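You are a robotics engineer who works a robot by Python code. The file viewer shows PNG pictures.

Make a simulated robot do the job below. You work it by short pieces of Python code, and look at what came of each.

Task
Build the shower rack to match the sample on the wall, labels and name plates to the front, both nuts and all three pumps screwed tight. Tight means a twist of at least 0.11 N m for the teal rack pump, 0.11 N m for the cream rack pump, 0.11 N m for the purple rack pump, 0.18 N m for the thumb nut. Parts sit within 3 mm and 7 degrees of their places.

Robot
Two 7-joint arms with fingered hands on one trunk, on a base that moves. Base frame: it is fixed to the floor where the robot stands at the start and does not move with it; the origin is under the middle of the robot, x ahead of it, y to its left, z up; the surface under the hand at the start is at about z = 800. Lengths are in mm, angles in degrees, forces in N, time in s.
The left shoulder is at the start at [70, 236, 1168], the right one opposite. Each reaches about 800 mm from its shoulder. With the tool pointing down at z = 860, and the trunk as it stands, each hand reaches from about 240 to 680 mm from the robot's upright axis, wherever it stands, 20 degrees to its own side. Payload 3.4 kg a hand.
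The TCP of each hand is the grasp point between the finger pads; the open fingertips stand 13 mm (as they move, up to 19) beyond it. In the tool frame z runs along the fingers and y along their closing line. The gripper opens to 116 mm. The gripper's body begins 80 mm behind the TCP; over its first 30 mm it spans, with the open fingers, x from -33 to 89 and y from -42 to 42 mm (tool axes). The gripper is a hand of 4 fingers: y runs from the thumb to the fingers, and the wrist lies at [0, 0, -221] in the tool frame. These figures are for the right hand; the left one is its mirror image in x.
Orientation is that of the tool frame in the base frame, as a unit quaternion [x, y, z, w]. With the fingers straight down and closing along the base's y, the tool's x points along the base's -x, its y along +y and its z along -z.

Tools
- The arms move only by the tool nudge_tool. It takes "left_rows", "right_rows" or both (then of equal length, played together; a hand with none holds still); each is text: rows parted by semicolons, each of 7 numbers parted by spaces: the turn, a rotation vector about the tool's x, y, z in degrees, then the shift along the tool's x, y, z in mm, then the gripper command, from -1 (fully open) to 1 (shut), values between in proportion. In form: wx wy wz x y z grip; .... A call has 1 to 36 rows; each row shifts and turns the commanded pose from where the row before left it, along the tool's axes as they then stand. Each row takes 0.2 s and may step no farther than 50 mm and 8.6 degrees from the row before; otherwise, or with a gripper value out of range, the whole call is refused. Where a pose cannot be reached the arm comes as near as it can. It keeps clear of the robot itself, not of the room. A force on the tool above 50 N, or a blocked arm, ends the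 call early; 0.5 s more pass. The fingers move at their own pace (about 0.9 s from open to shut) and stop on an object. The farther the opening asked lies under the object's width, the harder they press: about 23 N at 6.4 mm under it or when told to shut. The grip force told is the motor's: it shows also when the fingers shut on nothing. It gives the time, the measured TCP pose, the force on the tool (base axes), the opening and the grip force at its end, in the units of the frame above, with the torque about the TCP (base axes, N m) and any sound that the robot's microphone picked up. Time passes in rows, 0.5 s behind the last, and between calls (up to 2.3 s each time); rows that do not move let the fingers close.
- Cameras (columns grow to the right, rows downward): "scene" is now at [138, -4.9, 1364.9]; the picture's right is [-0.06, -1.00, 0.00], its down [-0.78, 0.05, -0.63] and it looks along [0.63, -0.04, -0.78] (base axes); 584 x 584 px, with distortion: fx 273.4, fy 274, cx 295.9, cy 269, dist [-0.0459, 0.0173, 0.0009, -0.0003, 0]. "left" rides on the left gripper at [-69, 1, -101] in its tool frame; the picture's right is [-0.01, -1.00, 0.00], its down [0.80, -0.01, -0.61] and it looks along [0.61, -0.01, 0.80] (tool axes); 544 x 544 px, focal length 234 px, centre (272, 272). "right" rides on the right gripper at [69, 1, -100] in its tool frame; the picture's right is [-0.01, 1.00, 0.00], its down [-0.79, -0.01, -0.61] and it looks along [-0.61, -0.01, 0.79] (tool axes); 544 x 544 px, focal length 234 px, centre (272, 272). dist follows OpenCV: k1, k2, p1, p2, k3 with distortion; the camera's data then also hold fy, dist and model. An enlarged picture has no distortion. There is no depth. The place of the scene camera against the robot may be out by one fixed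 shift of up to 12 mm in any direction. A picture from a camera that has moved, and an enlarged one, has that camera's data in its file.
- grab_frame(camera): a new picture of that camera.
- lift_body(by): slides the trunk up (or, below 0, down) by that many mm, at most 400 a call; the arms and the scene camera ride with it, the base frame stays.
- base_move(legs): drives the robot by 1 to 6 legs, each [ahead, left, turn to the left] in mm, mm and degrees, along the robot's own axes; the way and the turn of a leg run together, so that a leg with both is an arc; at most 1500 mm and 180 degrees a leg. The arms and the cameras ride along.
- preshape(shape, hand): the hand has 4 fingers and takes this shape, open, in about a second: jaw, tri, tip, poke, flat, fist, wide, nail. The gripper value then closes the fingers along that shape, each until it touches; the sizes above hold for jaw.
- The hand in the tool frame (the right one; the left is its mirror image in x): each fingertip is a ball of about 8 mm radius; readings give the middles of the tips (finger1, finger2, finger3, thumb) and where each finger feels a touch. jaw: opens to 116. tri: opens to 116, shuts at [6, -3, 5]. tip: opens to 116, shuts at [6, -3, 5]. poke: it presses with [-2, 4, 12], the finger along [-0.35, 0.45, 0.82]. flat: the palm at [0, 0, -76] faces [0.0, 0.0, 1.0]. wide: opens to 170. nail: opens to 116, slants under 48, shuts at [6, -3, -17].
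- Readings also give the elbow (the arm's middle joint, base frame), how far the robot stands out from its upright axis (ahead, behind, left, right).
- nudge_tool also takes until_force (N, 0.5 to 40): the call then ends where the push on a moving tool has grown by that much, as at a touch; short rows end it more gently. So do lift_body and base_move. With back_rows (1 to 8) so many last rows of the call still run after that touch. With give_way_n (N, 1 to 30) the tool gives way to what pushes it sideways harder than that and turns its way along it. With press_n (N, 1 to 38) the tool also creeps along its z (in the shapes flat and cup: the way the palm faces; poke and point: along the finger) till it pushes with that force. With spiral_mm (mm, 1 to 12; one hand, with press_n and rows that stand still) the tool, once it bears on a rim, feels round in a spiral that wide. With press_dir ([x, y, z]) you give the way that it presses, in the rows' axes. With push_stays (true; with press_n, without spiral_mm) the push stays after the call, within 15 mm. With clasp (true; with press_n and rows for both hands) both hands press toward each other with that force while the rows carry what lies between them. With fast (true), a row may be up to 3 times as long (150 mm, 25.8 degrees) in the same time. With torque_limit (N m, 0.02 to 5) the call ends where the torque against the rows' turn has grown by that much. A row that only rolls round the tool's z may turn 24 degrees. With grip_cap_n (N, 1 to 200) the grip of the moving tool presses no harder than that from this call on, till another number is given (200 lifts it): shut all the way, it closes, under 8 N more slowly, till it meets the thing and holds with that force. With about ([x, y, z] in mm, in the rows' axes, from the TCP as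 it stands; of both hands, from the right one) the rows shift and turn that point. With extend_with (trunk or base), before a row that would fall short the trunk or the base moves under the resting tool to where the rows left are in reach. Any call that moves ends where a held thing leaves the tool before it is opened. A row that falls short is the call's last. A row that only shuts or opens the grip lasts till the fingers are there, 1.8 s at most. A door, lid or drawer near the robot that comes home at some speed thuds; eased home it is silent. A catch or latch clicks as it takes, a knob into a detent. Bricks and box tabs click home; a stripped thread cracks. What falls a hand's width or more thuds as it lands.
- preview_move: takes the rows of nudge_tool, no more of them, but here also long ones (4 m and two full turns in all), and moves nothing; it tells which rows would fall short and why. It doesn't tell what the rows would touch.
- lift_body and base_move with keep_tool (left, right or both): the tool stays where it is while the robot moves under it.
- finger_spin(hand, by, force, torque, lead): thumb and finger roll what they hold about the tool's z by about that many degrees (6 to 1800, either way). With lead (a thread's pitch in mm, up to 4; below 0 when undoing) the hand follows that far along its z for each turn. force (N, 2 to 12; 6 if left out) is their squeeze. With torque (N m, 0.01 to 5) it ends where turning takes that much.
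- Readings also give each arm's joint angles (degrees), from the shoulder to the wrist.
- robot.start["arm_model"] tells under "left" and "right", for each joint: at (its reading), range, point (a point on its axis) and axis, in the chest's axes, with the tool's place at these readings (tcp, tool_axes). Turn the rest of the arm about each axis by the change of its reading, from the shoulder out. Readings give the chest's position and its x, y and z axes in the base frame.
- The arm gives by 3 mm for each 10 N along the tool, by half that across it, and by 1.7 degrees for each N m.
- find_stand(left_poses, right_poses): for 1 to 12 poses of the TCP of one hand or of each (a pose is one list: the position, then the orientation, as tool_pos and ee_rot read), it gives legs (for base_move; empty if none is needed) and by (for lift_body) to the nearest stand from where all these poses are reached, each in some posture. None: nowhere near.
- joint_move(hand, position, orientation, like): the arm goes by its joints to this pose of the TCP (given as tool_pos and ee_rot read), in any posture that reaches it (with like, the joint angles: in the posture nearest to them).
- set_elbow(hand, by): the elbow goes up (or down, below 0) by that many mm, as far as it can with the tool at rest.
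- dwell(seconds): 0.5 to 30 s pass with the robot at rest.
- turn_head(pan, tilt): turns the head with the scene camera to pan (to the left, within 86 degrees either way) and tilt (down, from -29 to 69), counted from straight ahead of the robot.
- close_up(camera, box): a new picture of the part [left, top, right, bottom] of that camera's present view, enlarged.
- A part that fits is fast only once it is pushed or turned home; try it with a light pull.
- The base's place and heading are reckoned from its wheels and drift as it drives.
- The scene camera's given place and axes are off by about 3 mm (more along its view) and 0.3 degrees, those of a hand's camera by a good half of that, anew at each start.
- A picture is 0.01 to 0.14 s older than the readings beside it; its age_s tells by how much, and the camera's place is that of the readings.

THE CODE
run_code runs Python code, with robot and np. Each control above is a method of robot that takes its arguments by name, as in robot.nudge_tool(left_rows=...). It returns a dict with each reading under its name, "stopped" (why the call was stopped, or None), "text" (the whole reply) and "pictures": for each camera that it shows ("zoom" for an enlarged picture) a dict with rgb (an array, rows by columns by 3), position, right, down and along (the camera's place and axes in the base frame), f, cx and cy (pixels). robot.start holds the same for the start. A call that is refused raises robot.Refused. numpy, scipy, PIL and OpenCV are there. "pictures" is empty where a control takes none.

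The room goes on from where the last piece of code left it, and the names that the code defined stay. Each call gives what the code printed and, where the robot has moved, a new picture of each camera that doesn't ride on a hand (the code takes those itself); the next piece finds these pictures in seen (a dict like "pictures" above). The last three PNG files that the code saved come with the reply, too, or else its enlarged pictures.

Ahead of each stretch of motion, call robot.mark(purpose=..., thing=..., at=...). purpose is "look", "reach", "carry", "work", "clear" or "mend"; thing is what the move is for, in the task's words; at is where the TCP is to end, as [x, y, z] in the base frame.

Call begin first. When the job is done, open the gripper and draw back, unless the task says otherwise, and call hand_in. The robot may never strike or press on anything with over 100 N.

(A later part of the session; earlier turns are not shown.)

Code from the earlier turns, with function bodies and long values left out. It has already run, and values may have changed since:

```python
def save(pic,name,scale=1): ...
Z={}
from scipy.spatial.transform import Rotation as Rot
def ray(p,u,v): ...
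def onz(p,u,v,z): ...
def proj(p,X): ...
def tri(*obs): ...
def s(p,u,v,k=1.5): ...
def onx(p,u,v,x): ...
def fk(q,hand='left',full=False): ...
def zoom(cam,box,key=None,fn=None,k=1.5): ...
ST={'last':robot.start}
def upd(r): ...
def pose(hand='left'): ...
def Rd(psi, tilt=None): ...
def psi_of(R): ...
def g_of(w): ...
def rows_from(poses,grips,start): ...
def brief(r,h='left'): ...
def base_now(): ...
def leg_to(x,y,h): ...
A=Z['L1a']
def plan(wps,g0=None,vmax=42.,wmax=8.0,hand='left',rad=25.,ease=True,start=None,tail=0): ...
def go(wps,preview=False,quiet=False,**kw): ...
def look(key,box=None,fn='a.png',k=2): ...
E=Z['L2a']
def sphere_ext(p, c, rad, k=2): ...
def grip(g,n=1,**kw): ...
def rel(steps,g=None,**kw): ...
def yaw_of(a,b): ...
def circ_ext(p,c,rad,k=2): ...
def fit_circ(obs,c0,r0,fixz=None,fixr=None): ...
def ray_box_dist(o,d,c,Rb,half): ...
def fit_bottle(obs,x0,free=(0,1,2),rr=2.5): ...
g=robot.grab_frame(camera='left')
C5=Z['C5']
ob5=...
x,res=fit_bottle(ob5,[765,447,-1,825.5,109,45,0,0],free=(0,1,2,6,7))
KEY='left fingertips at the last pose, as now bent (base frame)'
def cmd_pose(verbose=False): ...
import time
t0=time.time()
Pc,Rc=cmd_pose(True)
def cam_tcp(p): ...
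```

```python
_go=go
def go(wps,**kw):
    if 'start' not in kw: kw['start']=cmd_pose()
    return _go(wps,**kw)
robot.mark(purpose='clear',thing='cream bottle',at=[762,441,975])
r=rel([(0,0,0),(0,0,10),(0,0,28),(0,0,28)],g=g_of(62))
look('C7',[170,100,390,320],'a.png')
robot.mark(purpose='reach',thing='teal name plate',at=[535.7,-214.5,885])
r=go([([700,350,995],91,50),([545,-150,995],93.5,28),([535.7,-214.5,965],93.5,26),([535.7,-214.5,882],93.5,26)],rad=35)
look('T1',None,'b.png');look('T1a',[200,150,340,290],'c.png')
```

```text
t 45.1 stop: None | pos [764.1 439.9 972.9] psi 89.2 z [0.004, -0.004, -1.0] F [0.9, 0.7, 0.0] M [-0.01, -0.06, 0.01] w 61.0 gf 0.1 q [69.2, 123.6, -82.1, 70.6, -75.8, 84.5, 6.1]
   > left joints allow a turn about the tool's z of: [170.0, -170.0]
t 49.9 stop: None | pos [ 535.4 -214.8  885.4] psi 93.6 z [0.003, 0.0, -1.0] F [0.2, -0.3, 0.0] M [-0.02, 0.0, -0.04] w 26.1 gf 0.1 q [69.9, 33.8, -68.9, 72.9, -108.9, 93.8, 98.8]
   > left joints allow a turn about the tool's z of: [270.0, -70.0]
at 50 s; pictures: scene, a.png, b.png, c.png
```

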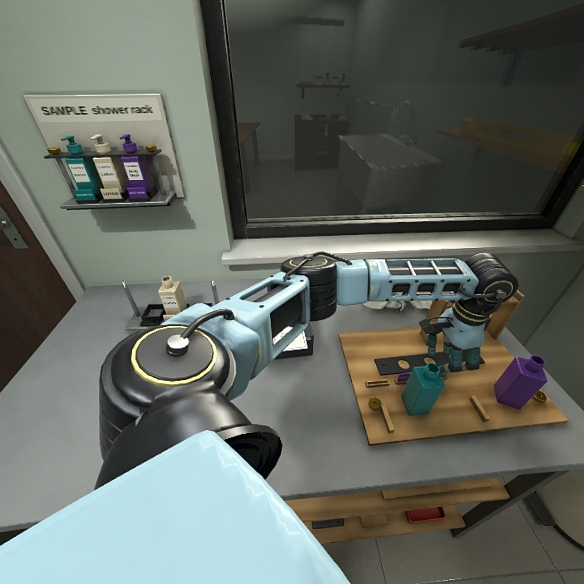

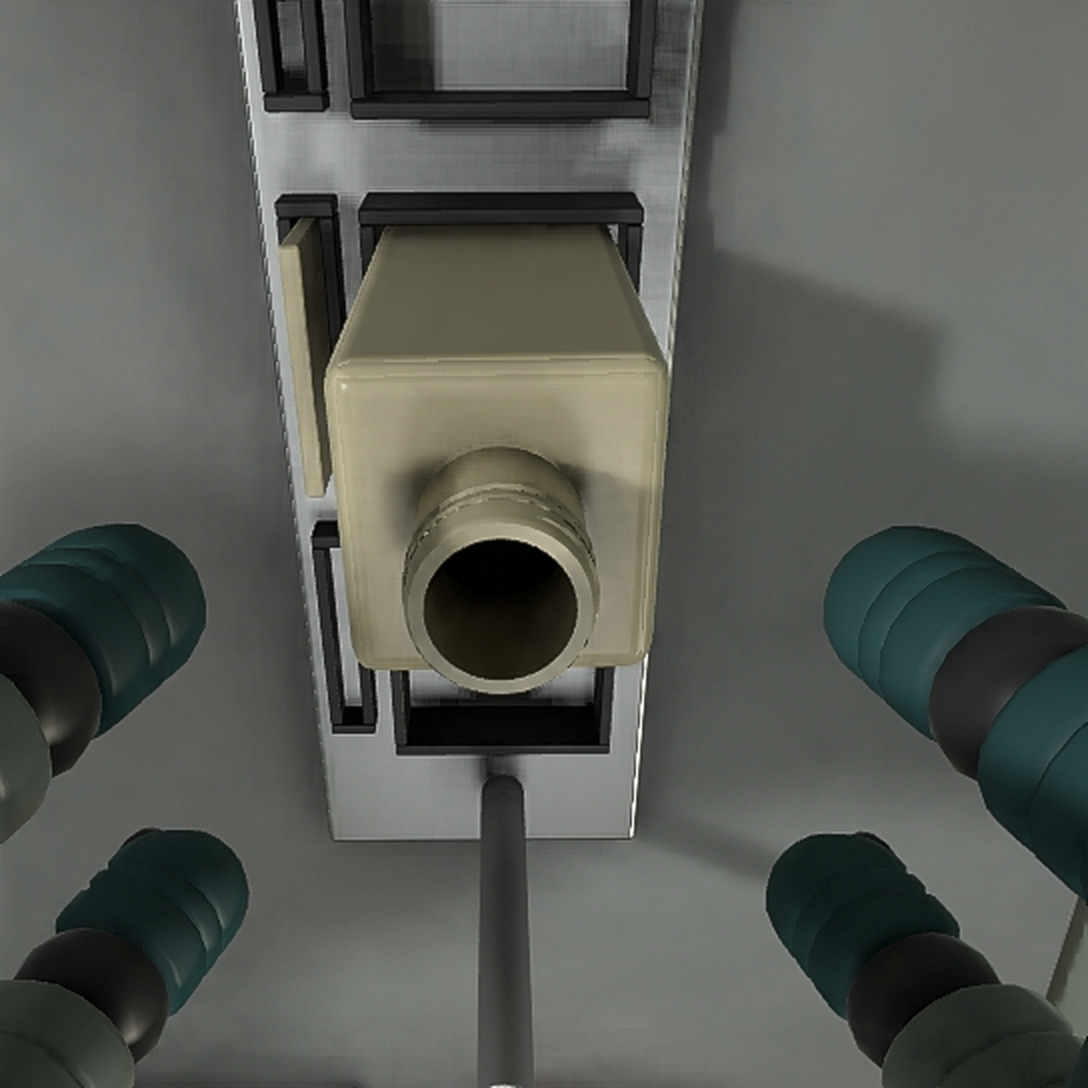

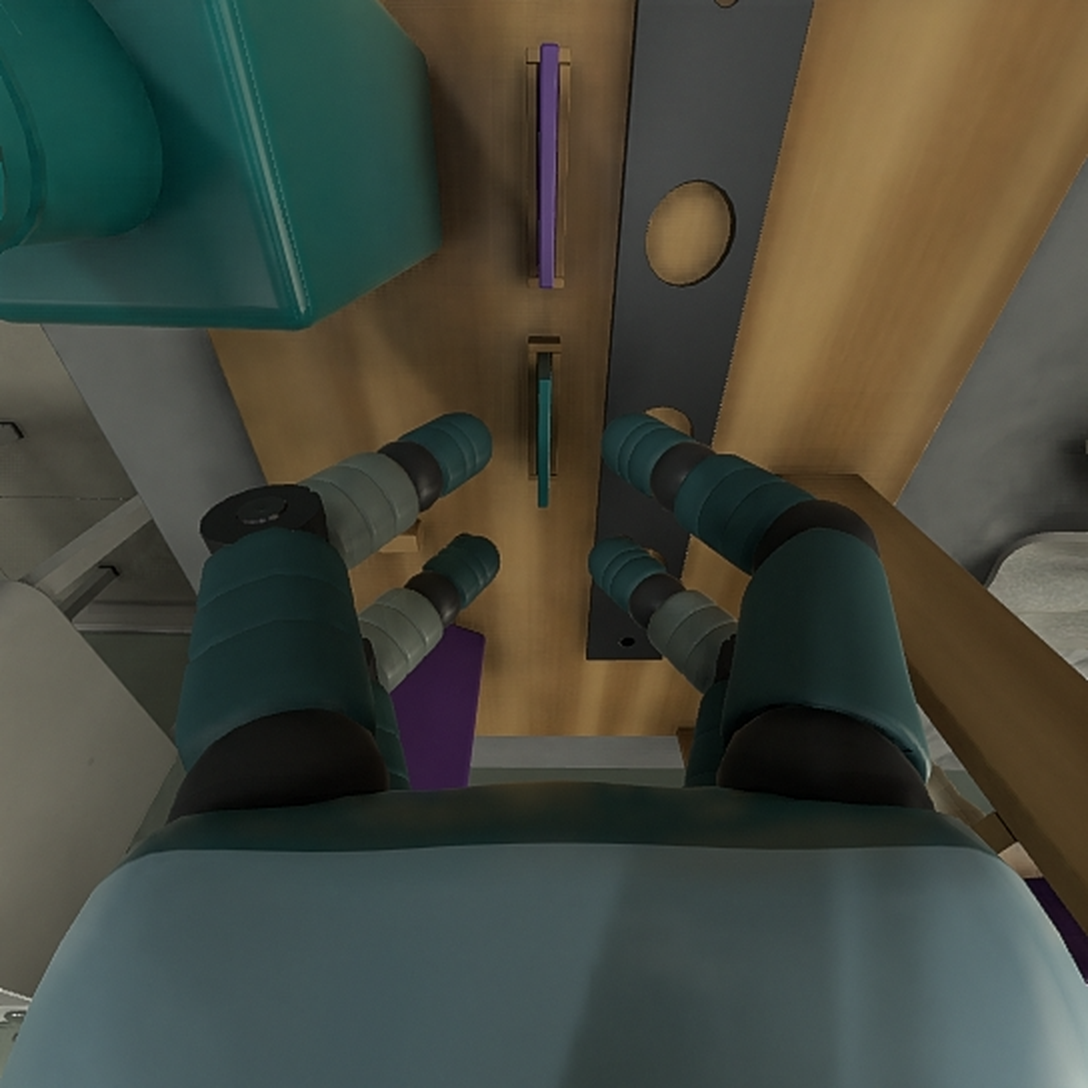

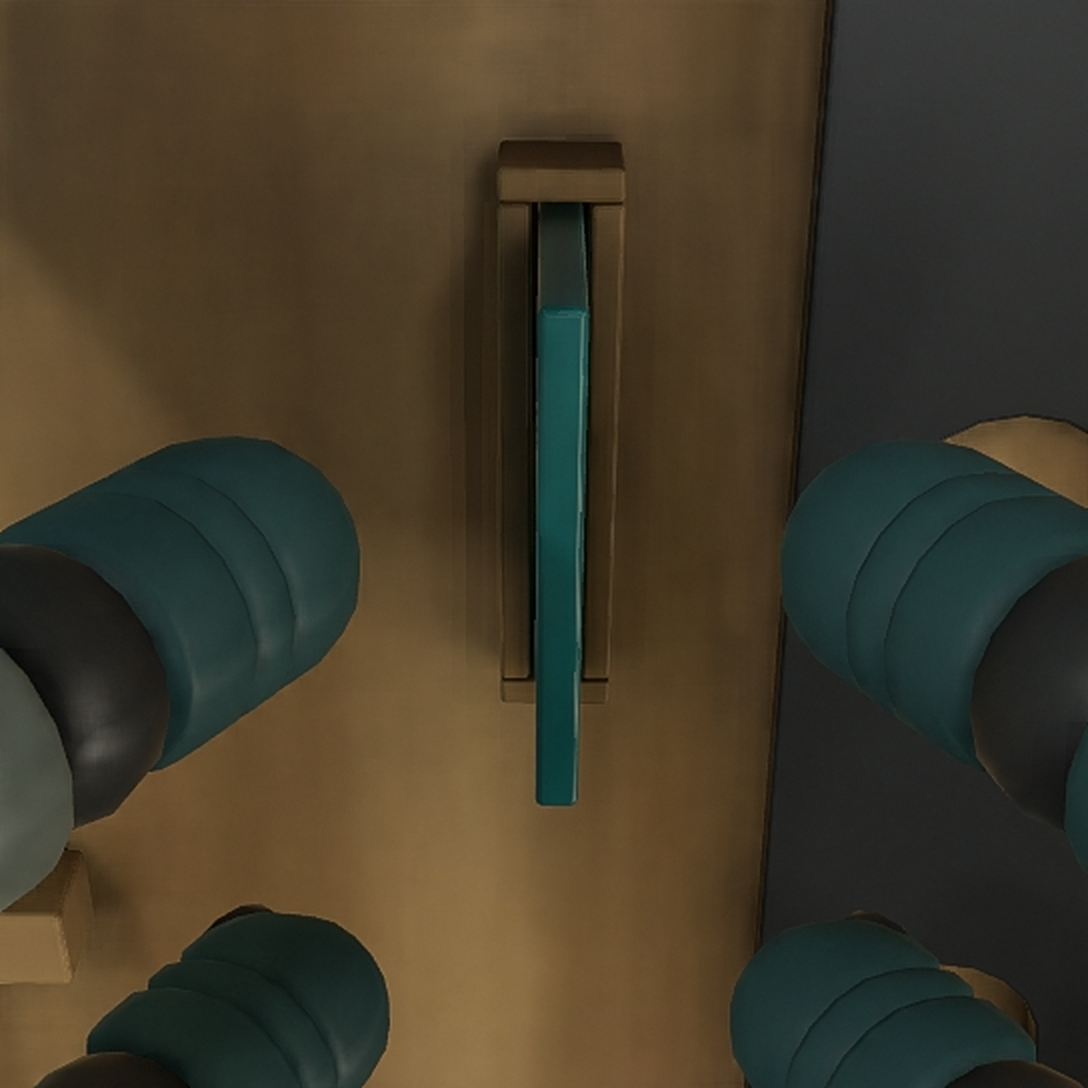

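```python
CAM=np.array([-68.9,0.9,-100.4])
def cam_tcp(p):
    R=p['tcp'][1];return p['position']-R.apply(CAM)
def plate_rel(p,a,b,Lp=45.3,k=2):
    # top edge ends a (near), b (far); height from the known length
    z0=cam_tcp(p)[2]-30
    A_=onz(*s(p,*a,k),z0);B_=onz(*s(p,*b,k),z0);sc=Lp/np.linalg.norm(A_-B_)
    o=p['position'];A_=o+(A_-o)*sc;B_=o+(B_-o)*sc
    return (A_+B_)/2-cam_tcp(p),yaw_of(B_,A_),(A_+B_)/2
print('ref',plate_rel(E,(576,265),(570,746)))
print(plate_rel(Z['T1a'],(565,311),(557,804)),cam_tcp(Z['T1a']),ST['last']['chest position'])
print([onz(*s(Z['T1a'],u,v,2),845.3)-cam_tcp(Z['T1a']) for u,v in [(565,311),(557,804)]])
```

```text
ref (array([  0.74,   0.89, -50.25]), np.float64(93.42410392874169), array([527.59, -75.68, 844.95]))
(array([ -0.06,   0.16, -41.21]), np.float64(93.36902542162629), array([ 534.5 , -215.53,  844.1 ])) [ 534.57 -215.69  885.31] [67.5, 165.8, 1170.4]
[array([ -1.43,  23.16, -40.01]), array([  1.21, -21.68, -40.01])]
at 50 s; pictures: none, as the robot has not moved
```

```python
robot.mark(purpose='reach',thing='teal name plate',at=[535,-215,844])
r=rel([(0,0.2,-13),(0,0.2,-18),(0,0,-9.5),(0,0,0)],g=[g_of(24),g_of(21),g_of(20),1.0])
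look('T2',[215,120,395,300],'a.png')
print(plate_rel(Z['T2'],(347,608),(349,1054)),plate_rel(Z['K3a'],(347,608),(349,1054)),ST['last']['chest position'])
```

```text
t 52.0 stop: None | pos [ 536.  -215.2  841.9] psi 93.6 z [0.003, -0.003, -1.0] F [0.3, 0.8, -0.2] M [-0.05, 0.0, -0.03] w 0.0 gf 23.1 q [66.4, 32.6, -70.5, 70.0, -110.8, 88.7, 97.7]
   > left_touch: [[-18.9, 3.4, 3.5], [18.8, 3.5, 3.5], [18.8, -1.3, 4.4], [-19.1, -0.6, 3.9]]
   > left joints allow a turn about the tool's z of: [270.0, -80.0]
(array([-0.38,  0.84,  2.35]), np.float64(94.33387784107549), array([ 535.4 , -214.44,  843.76])) (array([-0.09,  0.69,  2.29]), np.float64(90.24312289732057), array([726.12, 445.18, 866.69])) [67.5, 165.8, 1170.4]
at 52 s; pictures: scene, a.png
```

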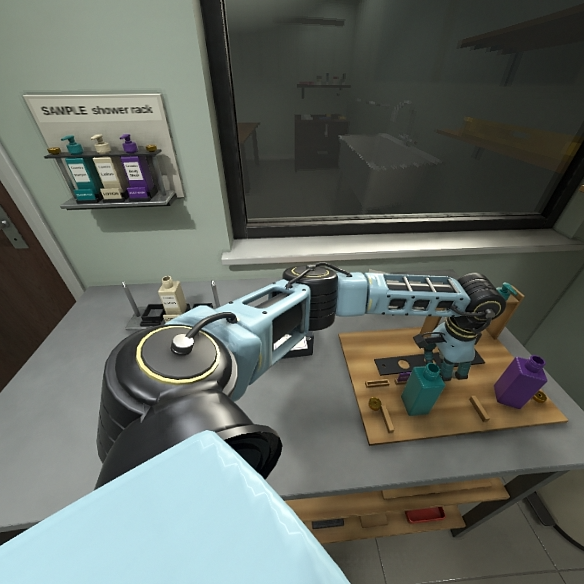

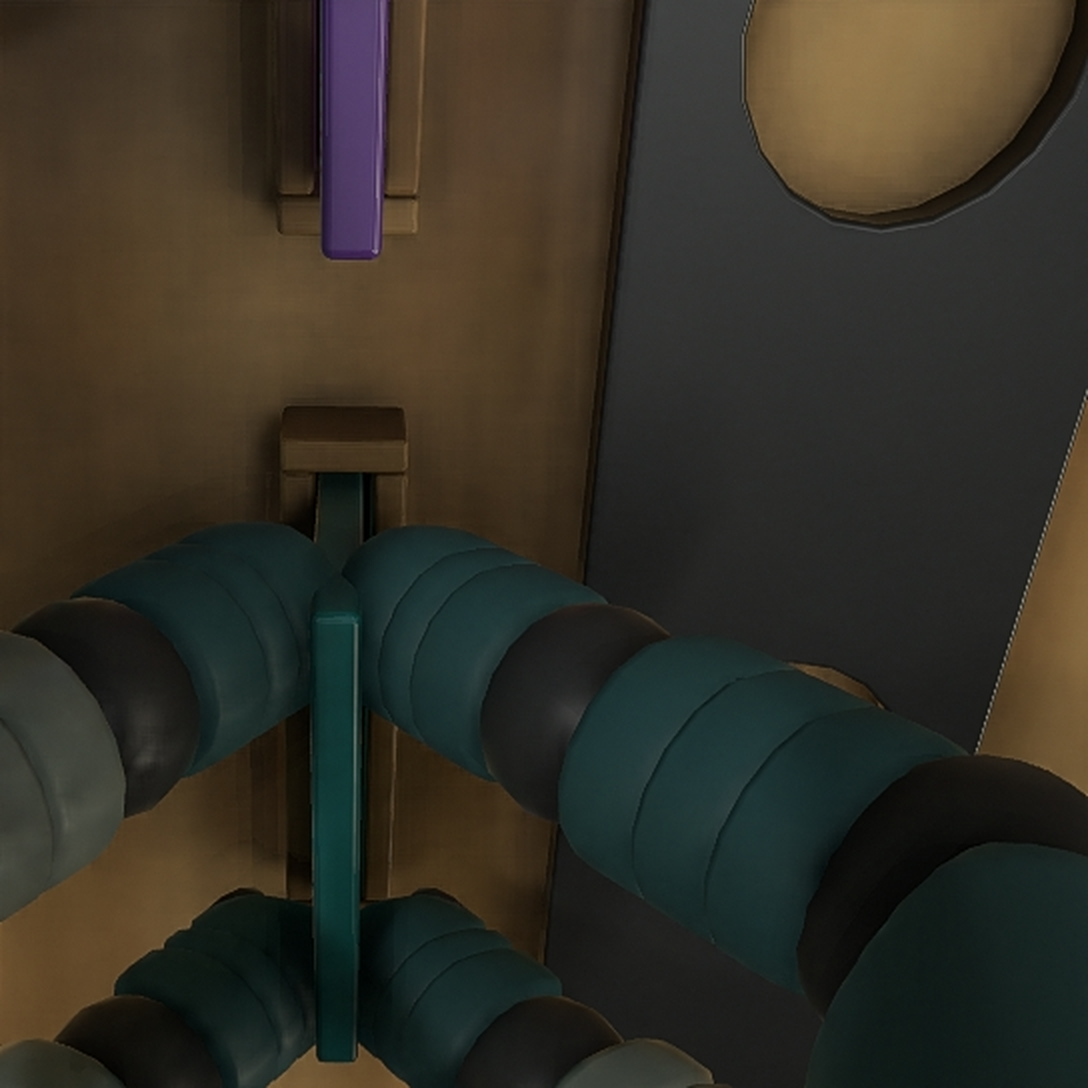

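```python
robot.mark(purpose='carry',thing='teal name plate',at=[726,513.5,843])
Pc,Rc=cmd_pose()
r=go([([Pc[0],Pc[1],960],93.5,None),([560,-120,1000],93,None),([690,400,1000],90,None),([725.6,513.2,975],89.6,None),([725.6,513.2,860],89.6,None)],rad=40,start=(Pc,Rc),tail=1)
look('T3',None,'a.png');look('T3a',[215,120,395,300],'b.png');look('T3z',[245,160,305,220],'c.png',1.5);print(cam_tcp(Z['T3']))
```

```text
t 57.6 stop: None | pos [726.1 513.2 862.7] psi 89.6 z [-0.001, 0.004, -1.0] F [0.2, 0.8, 0.2] M [-0.01, -0.02, 0.0] w 0.0 gf 23.4 q [88.3, 127.5, -107.6, 66.3, -81.3, 73.0, -3.2]
   > left_touch: [[-18.6, 3.2, 3.8], [19.1, 2.8, 4.1], [18.3, -0.6, 4.4], [-18.3, -0.8, 4.4]]
   > left joints allow a turn about the tool's z of: [160.0, -180.0]
[726.47 513.12 861.31]
at 58 s; pictures: scene, a.png, b.png, c.png
```

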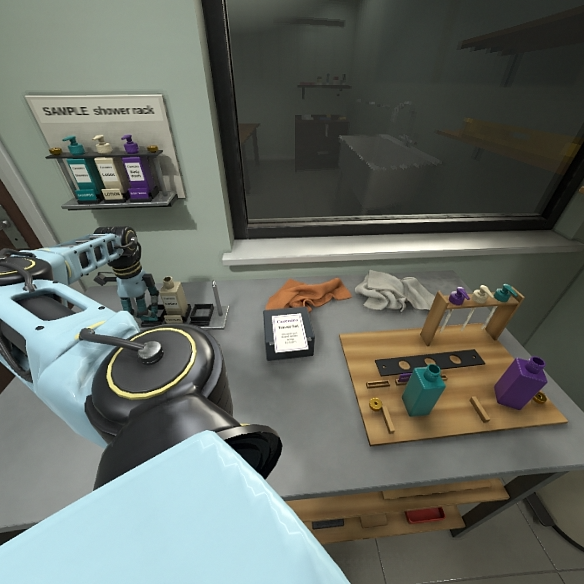

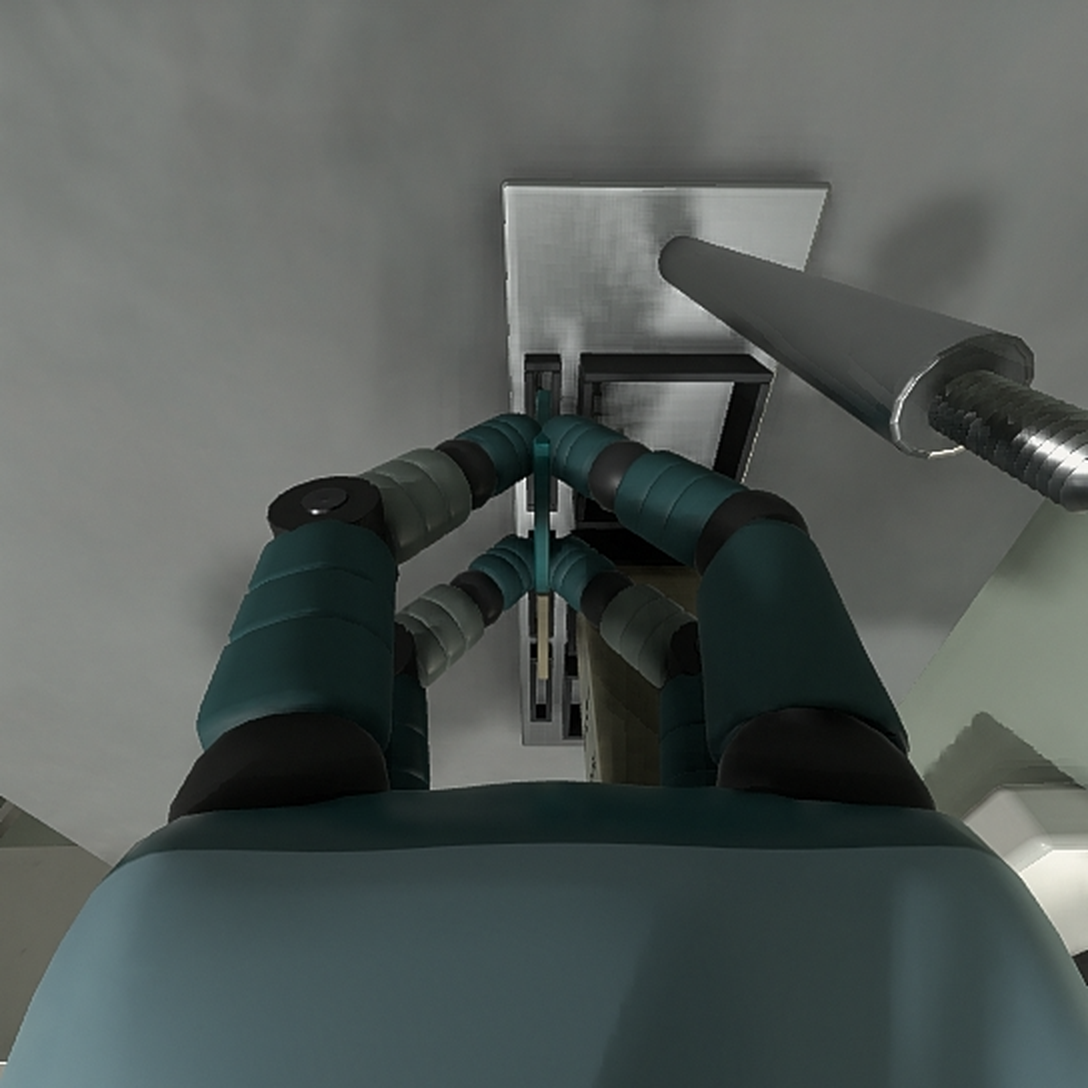

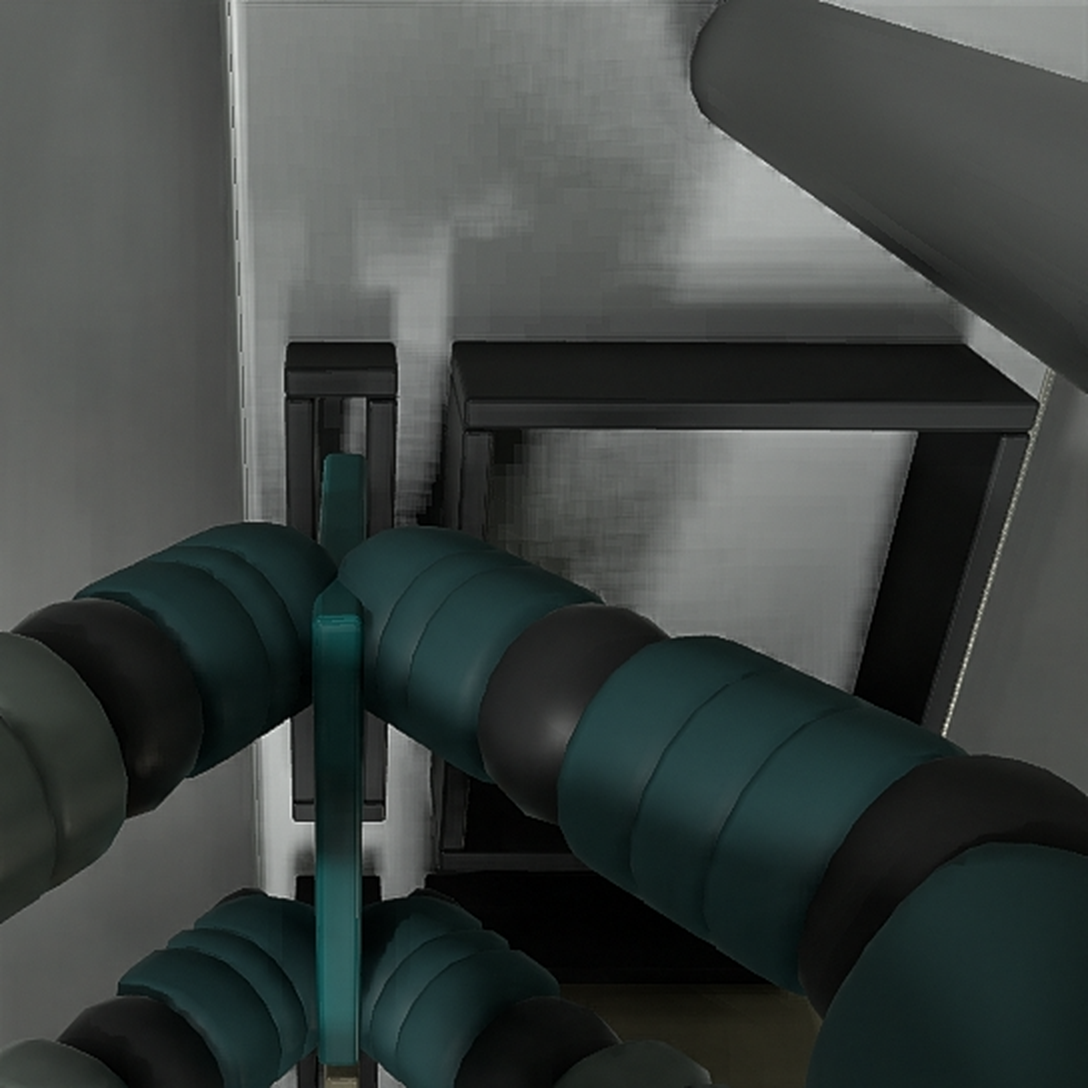

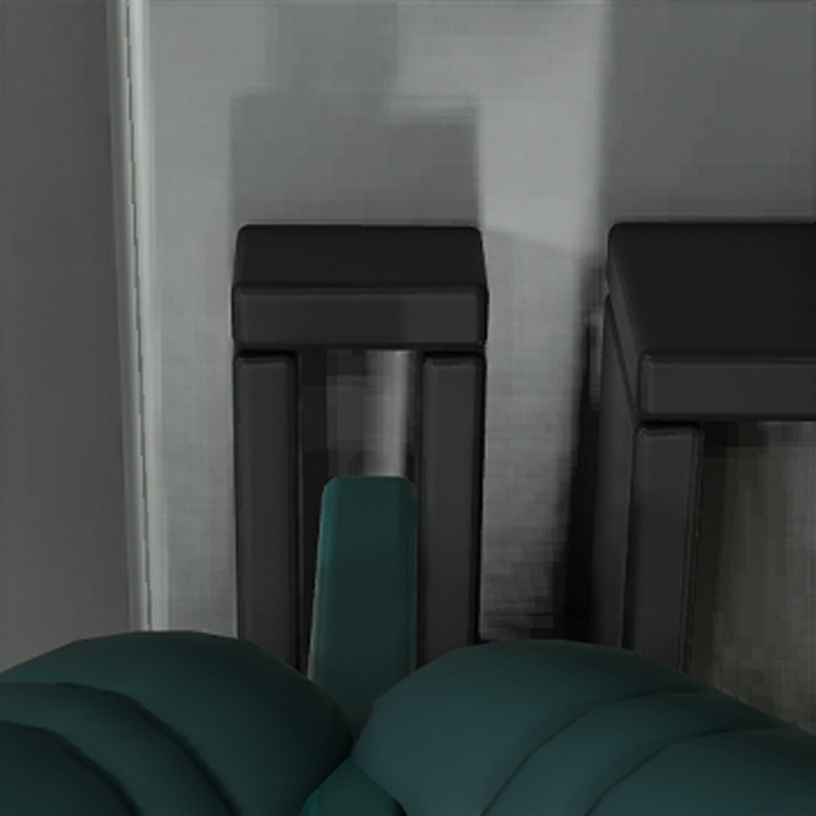

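```python
def slot_off(p,near_in,far_out,pl_bot,top_a,top_b,k=2):
    T=cam_tcp(p);o=p['position']
    a=onz(*s(p,*near_in,k),818);b=onz(*s(p,*far_out,k),818);sc=50.7/np.linalg.norm(a-b)
    a2=o+(a-o)*sc;b2=o+(b-o)*sc;u=(a2-b2)/50.7
    cen=a2-u*23.9
    top,yw,topw=plate_rel(p,top_a,top_b)
    nb=onz(*s(p,*pl_bot,k),topw[2]-35)
    print('slot centre',cen,'yaw',yaw_of(b2,a2),'| plate top mid',topw,'yaw',yw,'near foot',nb,'slot near',a2)
    return cen,topw,nb,a2
slot_off(Z['K3a'],(348,385),(345,805),(358,455),(347,608),(349,1054))
slot_off(Z['T3a'],(341,398),(339,821),(345,455),(337,618),(339,1063))
```

```text
slot centre [726.03 445.54 817.47] yaw 89.6097842855663 | plate top mid [726.12 445.18 866.69] yaw 90.24312289732057 near foot [727.11 467.2  831.69] slot near [726.19 469.44 817.47]
slot centre [725.68 513.72 817.29] yaw 89.68147655294877 | plate top mid [725.67 513.09 864.22] yaw 90.09805163570815 near foot [726.22 535.96 829.22] slot near [725.81 537.62 817.29]
at 58 s; pictures: none, as the robot has not moved
```

```python
r=rel([(-0.3,0.5,-5),(0,0,-5),(0,0,-4),(0,0,-3),(0,0,-3),(0,0,-2),(0,0,-2)],until_force=4)
look('T4',[215,120,395,300],'a.png');print(cam_tcp(Z['T4']))
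```

```text
t 59.0 stop: stopped in row 4 (left hand): the force on the tool changed by as much as was asked; the commanded pose now lies on the row's line, as far along as the tool got | pos [726.2 514.4 852.6] psi 89.6 z [0.0, 0.006, -1.0] F [0.0, 0.1, 1.6] M [0.01, 0.0, 0.02] w 0.0 gf 22.7 q [89.2, 126.7, -110.0, 64.9, -80.8, 71.4, -3.8]
   > left_touch: [[-18.5, 3.7, 3.7], [18.4, 2.9, 4.4], [19.5, -0.5, 4.3], [-19.3, -1.4, 4.7]]
   > left joints allow a turn about the tool's z of: [160.0, -180.0]
   > stopped in row 4 (left hand): the force on the tool changed by as much as was asked; the commanded pose now lies on the row's line, as far along as the tool got
[727.22 514.86 850.51]
at 59 s; pictures: scene, a.png
```

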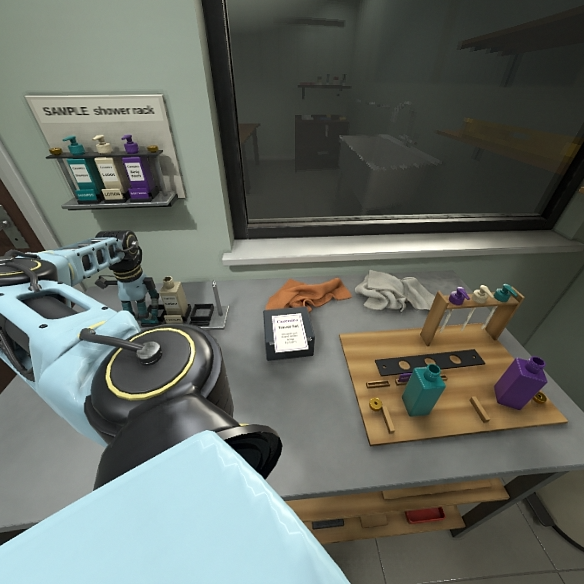

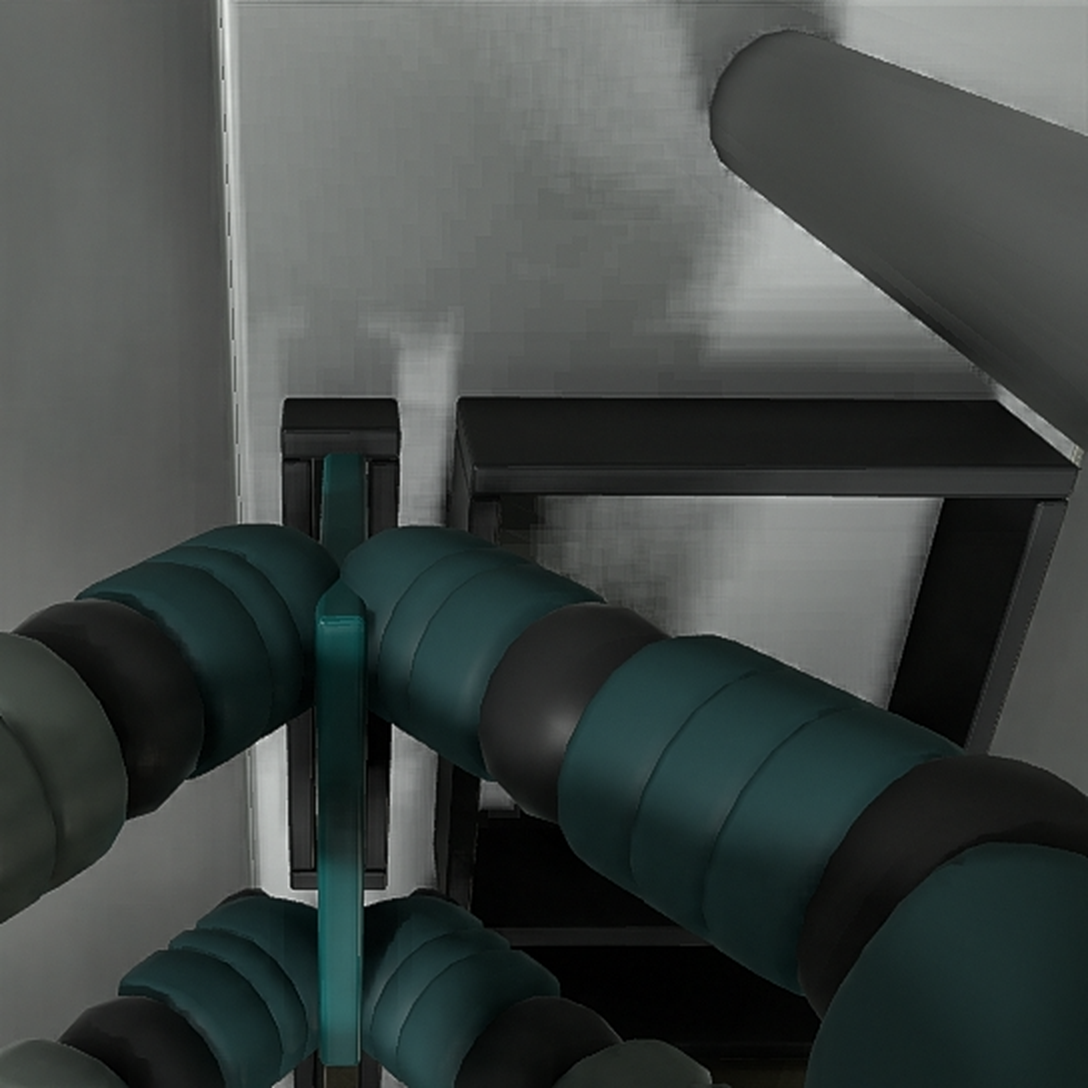

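```python
slot_off(Z['T4'],(341,460),(339,888),(345,453),(341,618),(341,1065))
robot.mark(purpose='mend',thing='teal name plate',at=[726,513,843])
r=rel([(0,-0.9,1.0),(0,-0.8,0),(0,0,-3),(0,0,-4),(0,0,-3),(0,0,-2),(0,0,-2)],until_force=4)
look('T5',[215,120,395,300],'a.png');print(cam_tcp(Z['T5']))
```

```text
slot centre [726.27 512.78 816.48] yaw 89.78680322281754 | plate top mid [726.51 515.06 853.8 ] yaw 90.0529743193541 near foot [726.74 538.14 818.8 ] slot near [726.36 536.68 816.48]
t 61.1 stop: stopped in row 7 (left hand): the force on the tool changed by as much as was asked; the commanded pose now lies on the row's line, as far along as the tool got | pos [725.6 513.4 842. ] psi 89.6 z [0.001, 0.004, -1.0] F [-0.9, 0.6, 0.8] M [0.03, -0.01, -0.02] w 0.0 gf 23.5 q [89.9, 126.2, -112.0, 64.7, -80.3, 70.0, -3.8]
   > left_touch: [[-19.1, 2.9, 4.5], [19.5, 3.4, 3.9], [18.9, -0.6, 5.0], [-19.3, -0.2, 4.6]]
   > left joints allow a turn about the tool's z of: [160.0, -180.0]
   > stopped in row 7 (left hand): the force on the tool changed by as much as was asked; the commanded pose now lies on the row's line, as far along as the tool got
[727.16 513.62 841.81]
at 61 s; pictures: scene, a.png
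```

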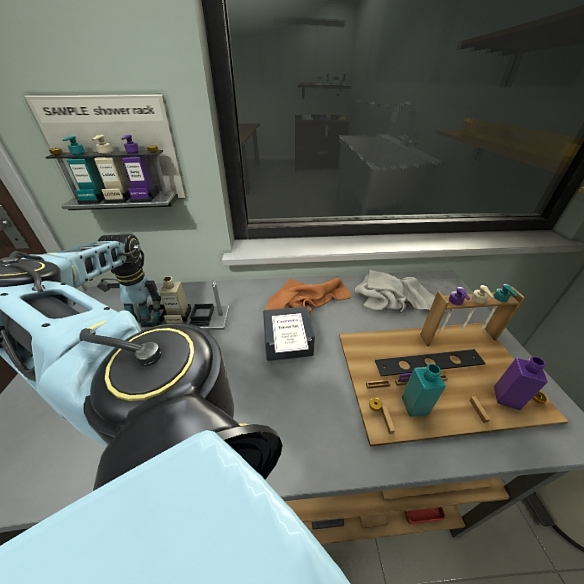

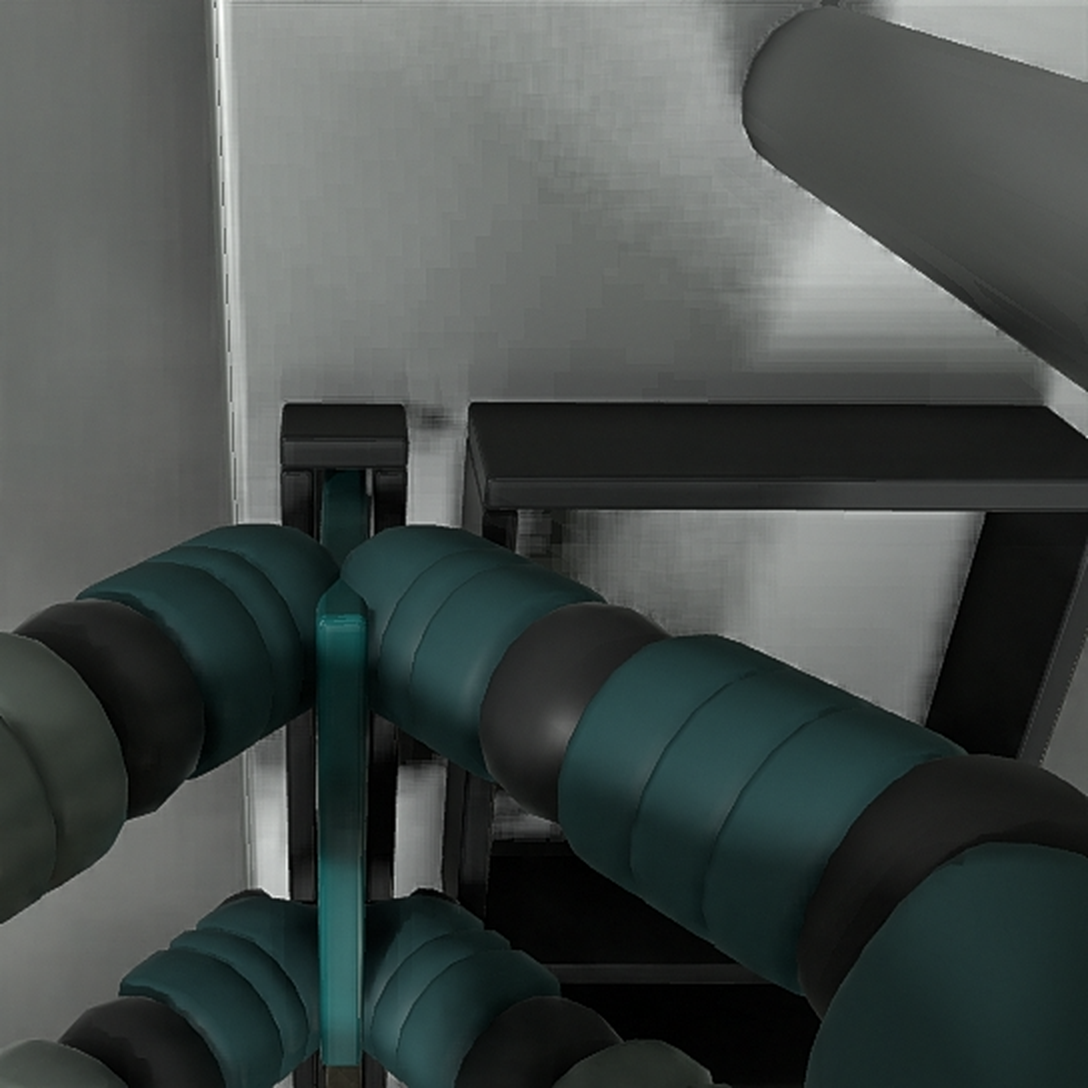

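```python
obt=[s(A,u,v,2) for u,v in [(765,205),(668,400),(661,500),(661,600),(720,655),(870,737),(990,665),(1060,555),(830,204),(980,288)]]
print(fit_bottle(obt,[477,-143,2,809.5,109,45,0,0],free=(0,1,2)))
TF=Z['T1']
print([onz(*s(TF,u,v,2),810) for u,v in [(428,70),(441,235)]])
P,R=pose()
st=(np.array([726,513.5,985.]),Rd(89.6));ST['psi']=89.6
rows,out=plan([([690,400,1000],45,50),([500,-100,1000],-160,64),([476.8,-143,975],-177.8,64)],start=st,rad=40,wmax=8.5,g0=g_of(16));print(len(out))
Pc,Rc=cmd_pose()
pre=rows_from([(st[0],st[1])],[g_of(16)],(Pc,Rc))
print(robot.preview_move(left_rows=';'.join([pre]+rows.split(';')[:35]))['text'])
```

```text
(array([ 476.32, -143.14,    3.16,  809.5 ,  109.  ,   45.  ,    0.  ,
          0.  ]), array([ 0.05,  0.31, -0.07, -0.05, -0.02,  0.32, -0.06,  0.32, -0.27,
        0.5 ]))
[array([ 496.73, -124.45,  810.  ]), array([ 497.95, -161.19,  810.  ])]
33
every row is in reach
left fingertips at the last pose, as now bent (base frame): [[459.0, -152.0, 971.0], [497.0, -149.0, 971.0], [496.0, -136.0, 971.0], [458.0, -139.0, 971.0]]
at 61 s; pictures: scene
```

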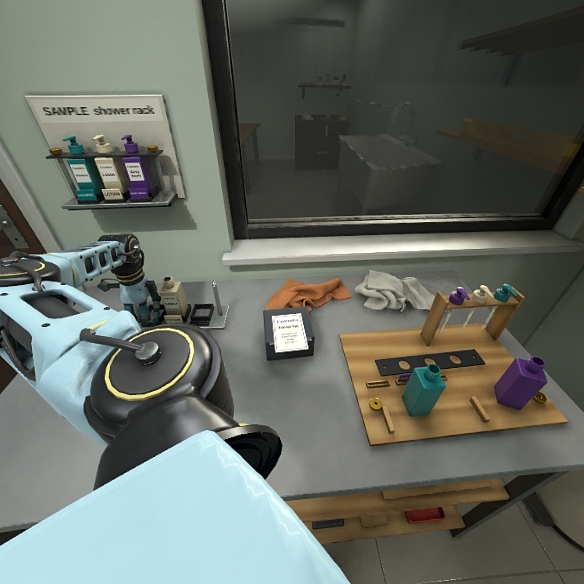

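```python
robot.mark(purpose='clear',thing='teal name plate',at=[726,513.5,985])
r=rel([(0,0,0),(0,0,8),(0,0,25),(0,0,40),(0,0,40),(0,0,28)],g=g_of(15))
look('T6',[170,60,390,280],'a.png')
robot.mark(purpose='reach',thing='teal bottle',at=[476.3,-143.1,965])
r=go([([690,400,1000],45,50),([500,-100,1000],-160,64),([476.3,-143.1,968],-176.8,64)],rad=40,wmax=8.5)
look('B1',[150,110,400,360],'b.png');print(cam_tcp(Z['B1']))
```

```text
t 63.7 stop: None | pos [726.7 516.1 982.3] psi 89.6 z [-0.001, 0.004, -1.0] F [0.3, -0.7, 0.3] M [0.01, -0.04, -0.02] w 15.5 gf 0.1 q [75.4, 131.2, -85.9, 68.4, -78.7, 86.9, -3.2]
   > left joints allow a turn about the tool's z of: [170.0, -180.0]
t 70.8 stop: None | pos [ 477.2 -144.4  968.6] psi -176.7 z [-0.002, -0.0, -1.0] F [0.5, -1.0, -0.1] M [-0.01, 0.01, -0.02] w 63.2 gf 0.0 q [80.8, 48.2, -75.0, 102.5, -94.3, 99.0, -153.7]
   > left joints allow a turn about the tool's z of: [10.0, -330.0]
[ 477.23 -145.01  968.26]
at 71 s; pictures: scene, a.png, b.png
```

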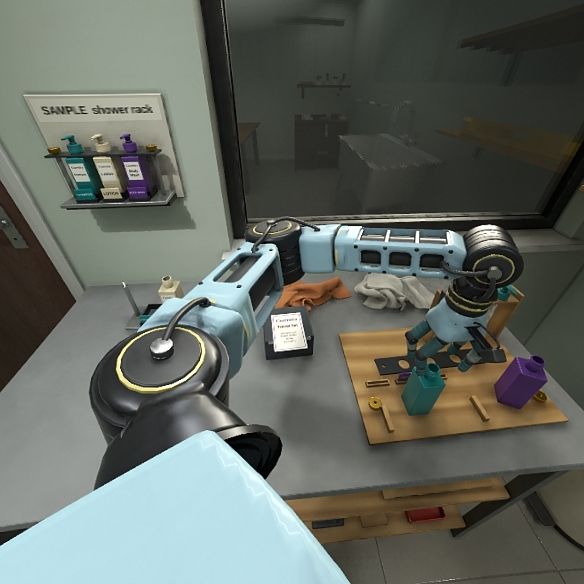

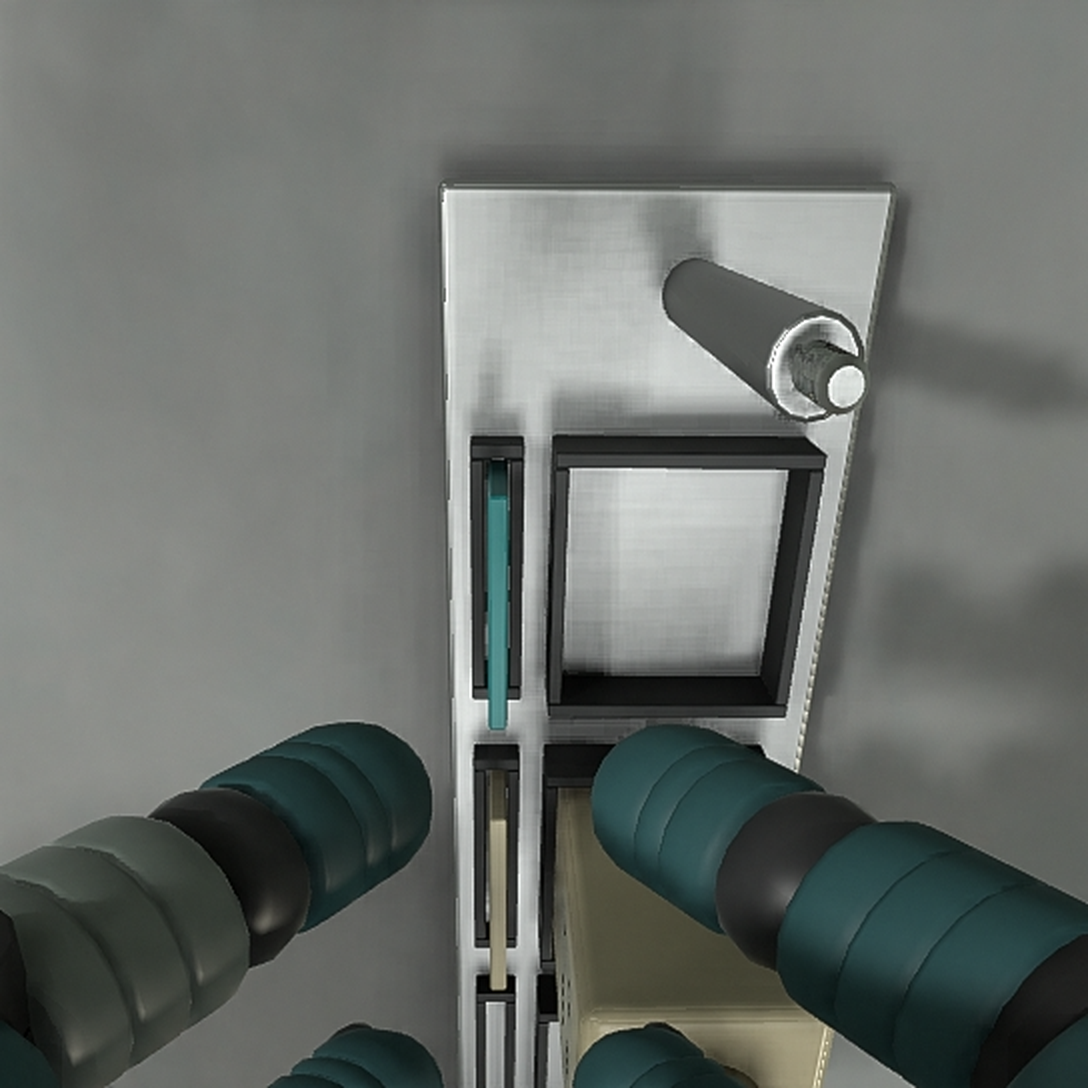

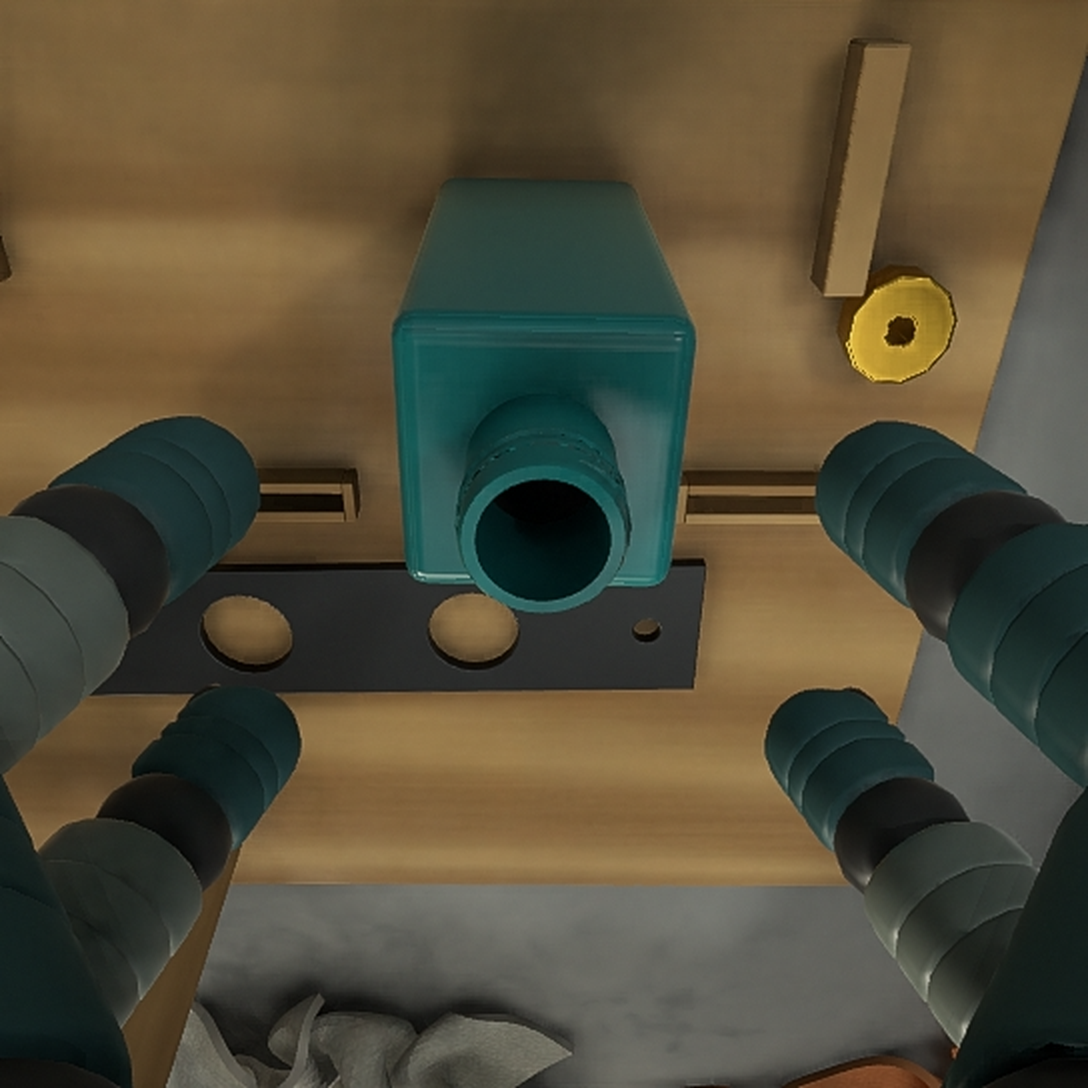

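```python
Bt=Z['B1'];T=cam_tcp(Bt)
ob=[s(Bt,u,v,2) for u,v in [(465,178),(615,181),(432,212),(402,305),(645,212),(684,305),(393,360),(406,560),(694,360),(671,560),(430,584),(650,586)]]
x,res=fit_bottle(ob,[477,-143,2,809.5,109,45,0,0],free=(0,1,2));print(x,res,x[:2]-T[:2])
x2,res=fit_bottle(ob,[477,-143,2,809.5,109,45,0,0],free=(0,1,2,3));print(x2,res,x2[:2]-T[:2])
print(fit_circ([(Bt,(474,612,479,600),2)],[476,-143,943],9.4,fixr=9.4))
robot.mark(purpose='reach',thing='teal bottle',at=[x[0],x[1],907])
r=go([([x2[0],x2[1],950],-180+x2[2],62),([x2[0],x2[1],907],-180+x2[2],60)],vmax=24,rad=10,tail=1)
look('B2',[150,130,400,380],'a.png');print(cam_tcp(Z['B2']))
```

```text
[ 475.57 -144.      2.97  809.5   109.     45.      0.      0.  ] [ 0.05 -0.02  0.11 -0.39 -0.31 -0.12 -0.01  0.04  0.12  0.03 -0.07 -0.25] [-1.66  1.01]
[ 475.7  -143.99    2.97  809.04  109.     45.      0.      0.  ] [ 0.11  0.03  0.17 -0.34 -0.25 -0.06  0.05  0.11  0.19  0.1   0.05 -0.13] [-1.53  1.02]
(array([ 475.06, -143.91,  943.91]), 9.4, array([ 0.08, -0.08, -0.09,  0.1 ]))
t 72.2 stop: None | pos [ 474.4 -144.7  906.8] psi -177.3 z [-0.004, -0.002, -1.0] F [0.2, 0.0, 0.4] M [-0.01, -0.01, -0.01] w 60.8 gf 0.1 q [74.8, 48.3, -78.4, 102.3, -99.8, 92.0, -154.6]
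   > left joints allow a turn about the tool's z of: [10.0, -330.0]
[ 476.28 -143.71  906.32]
at 72 s; pictures: scene, a.png
```

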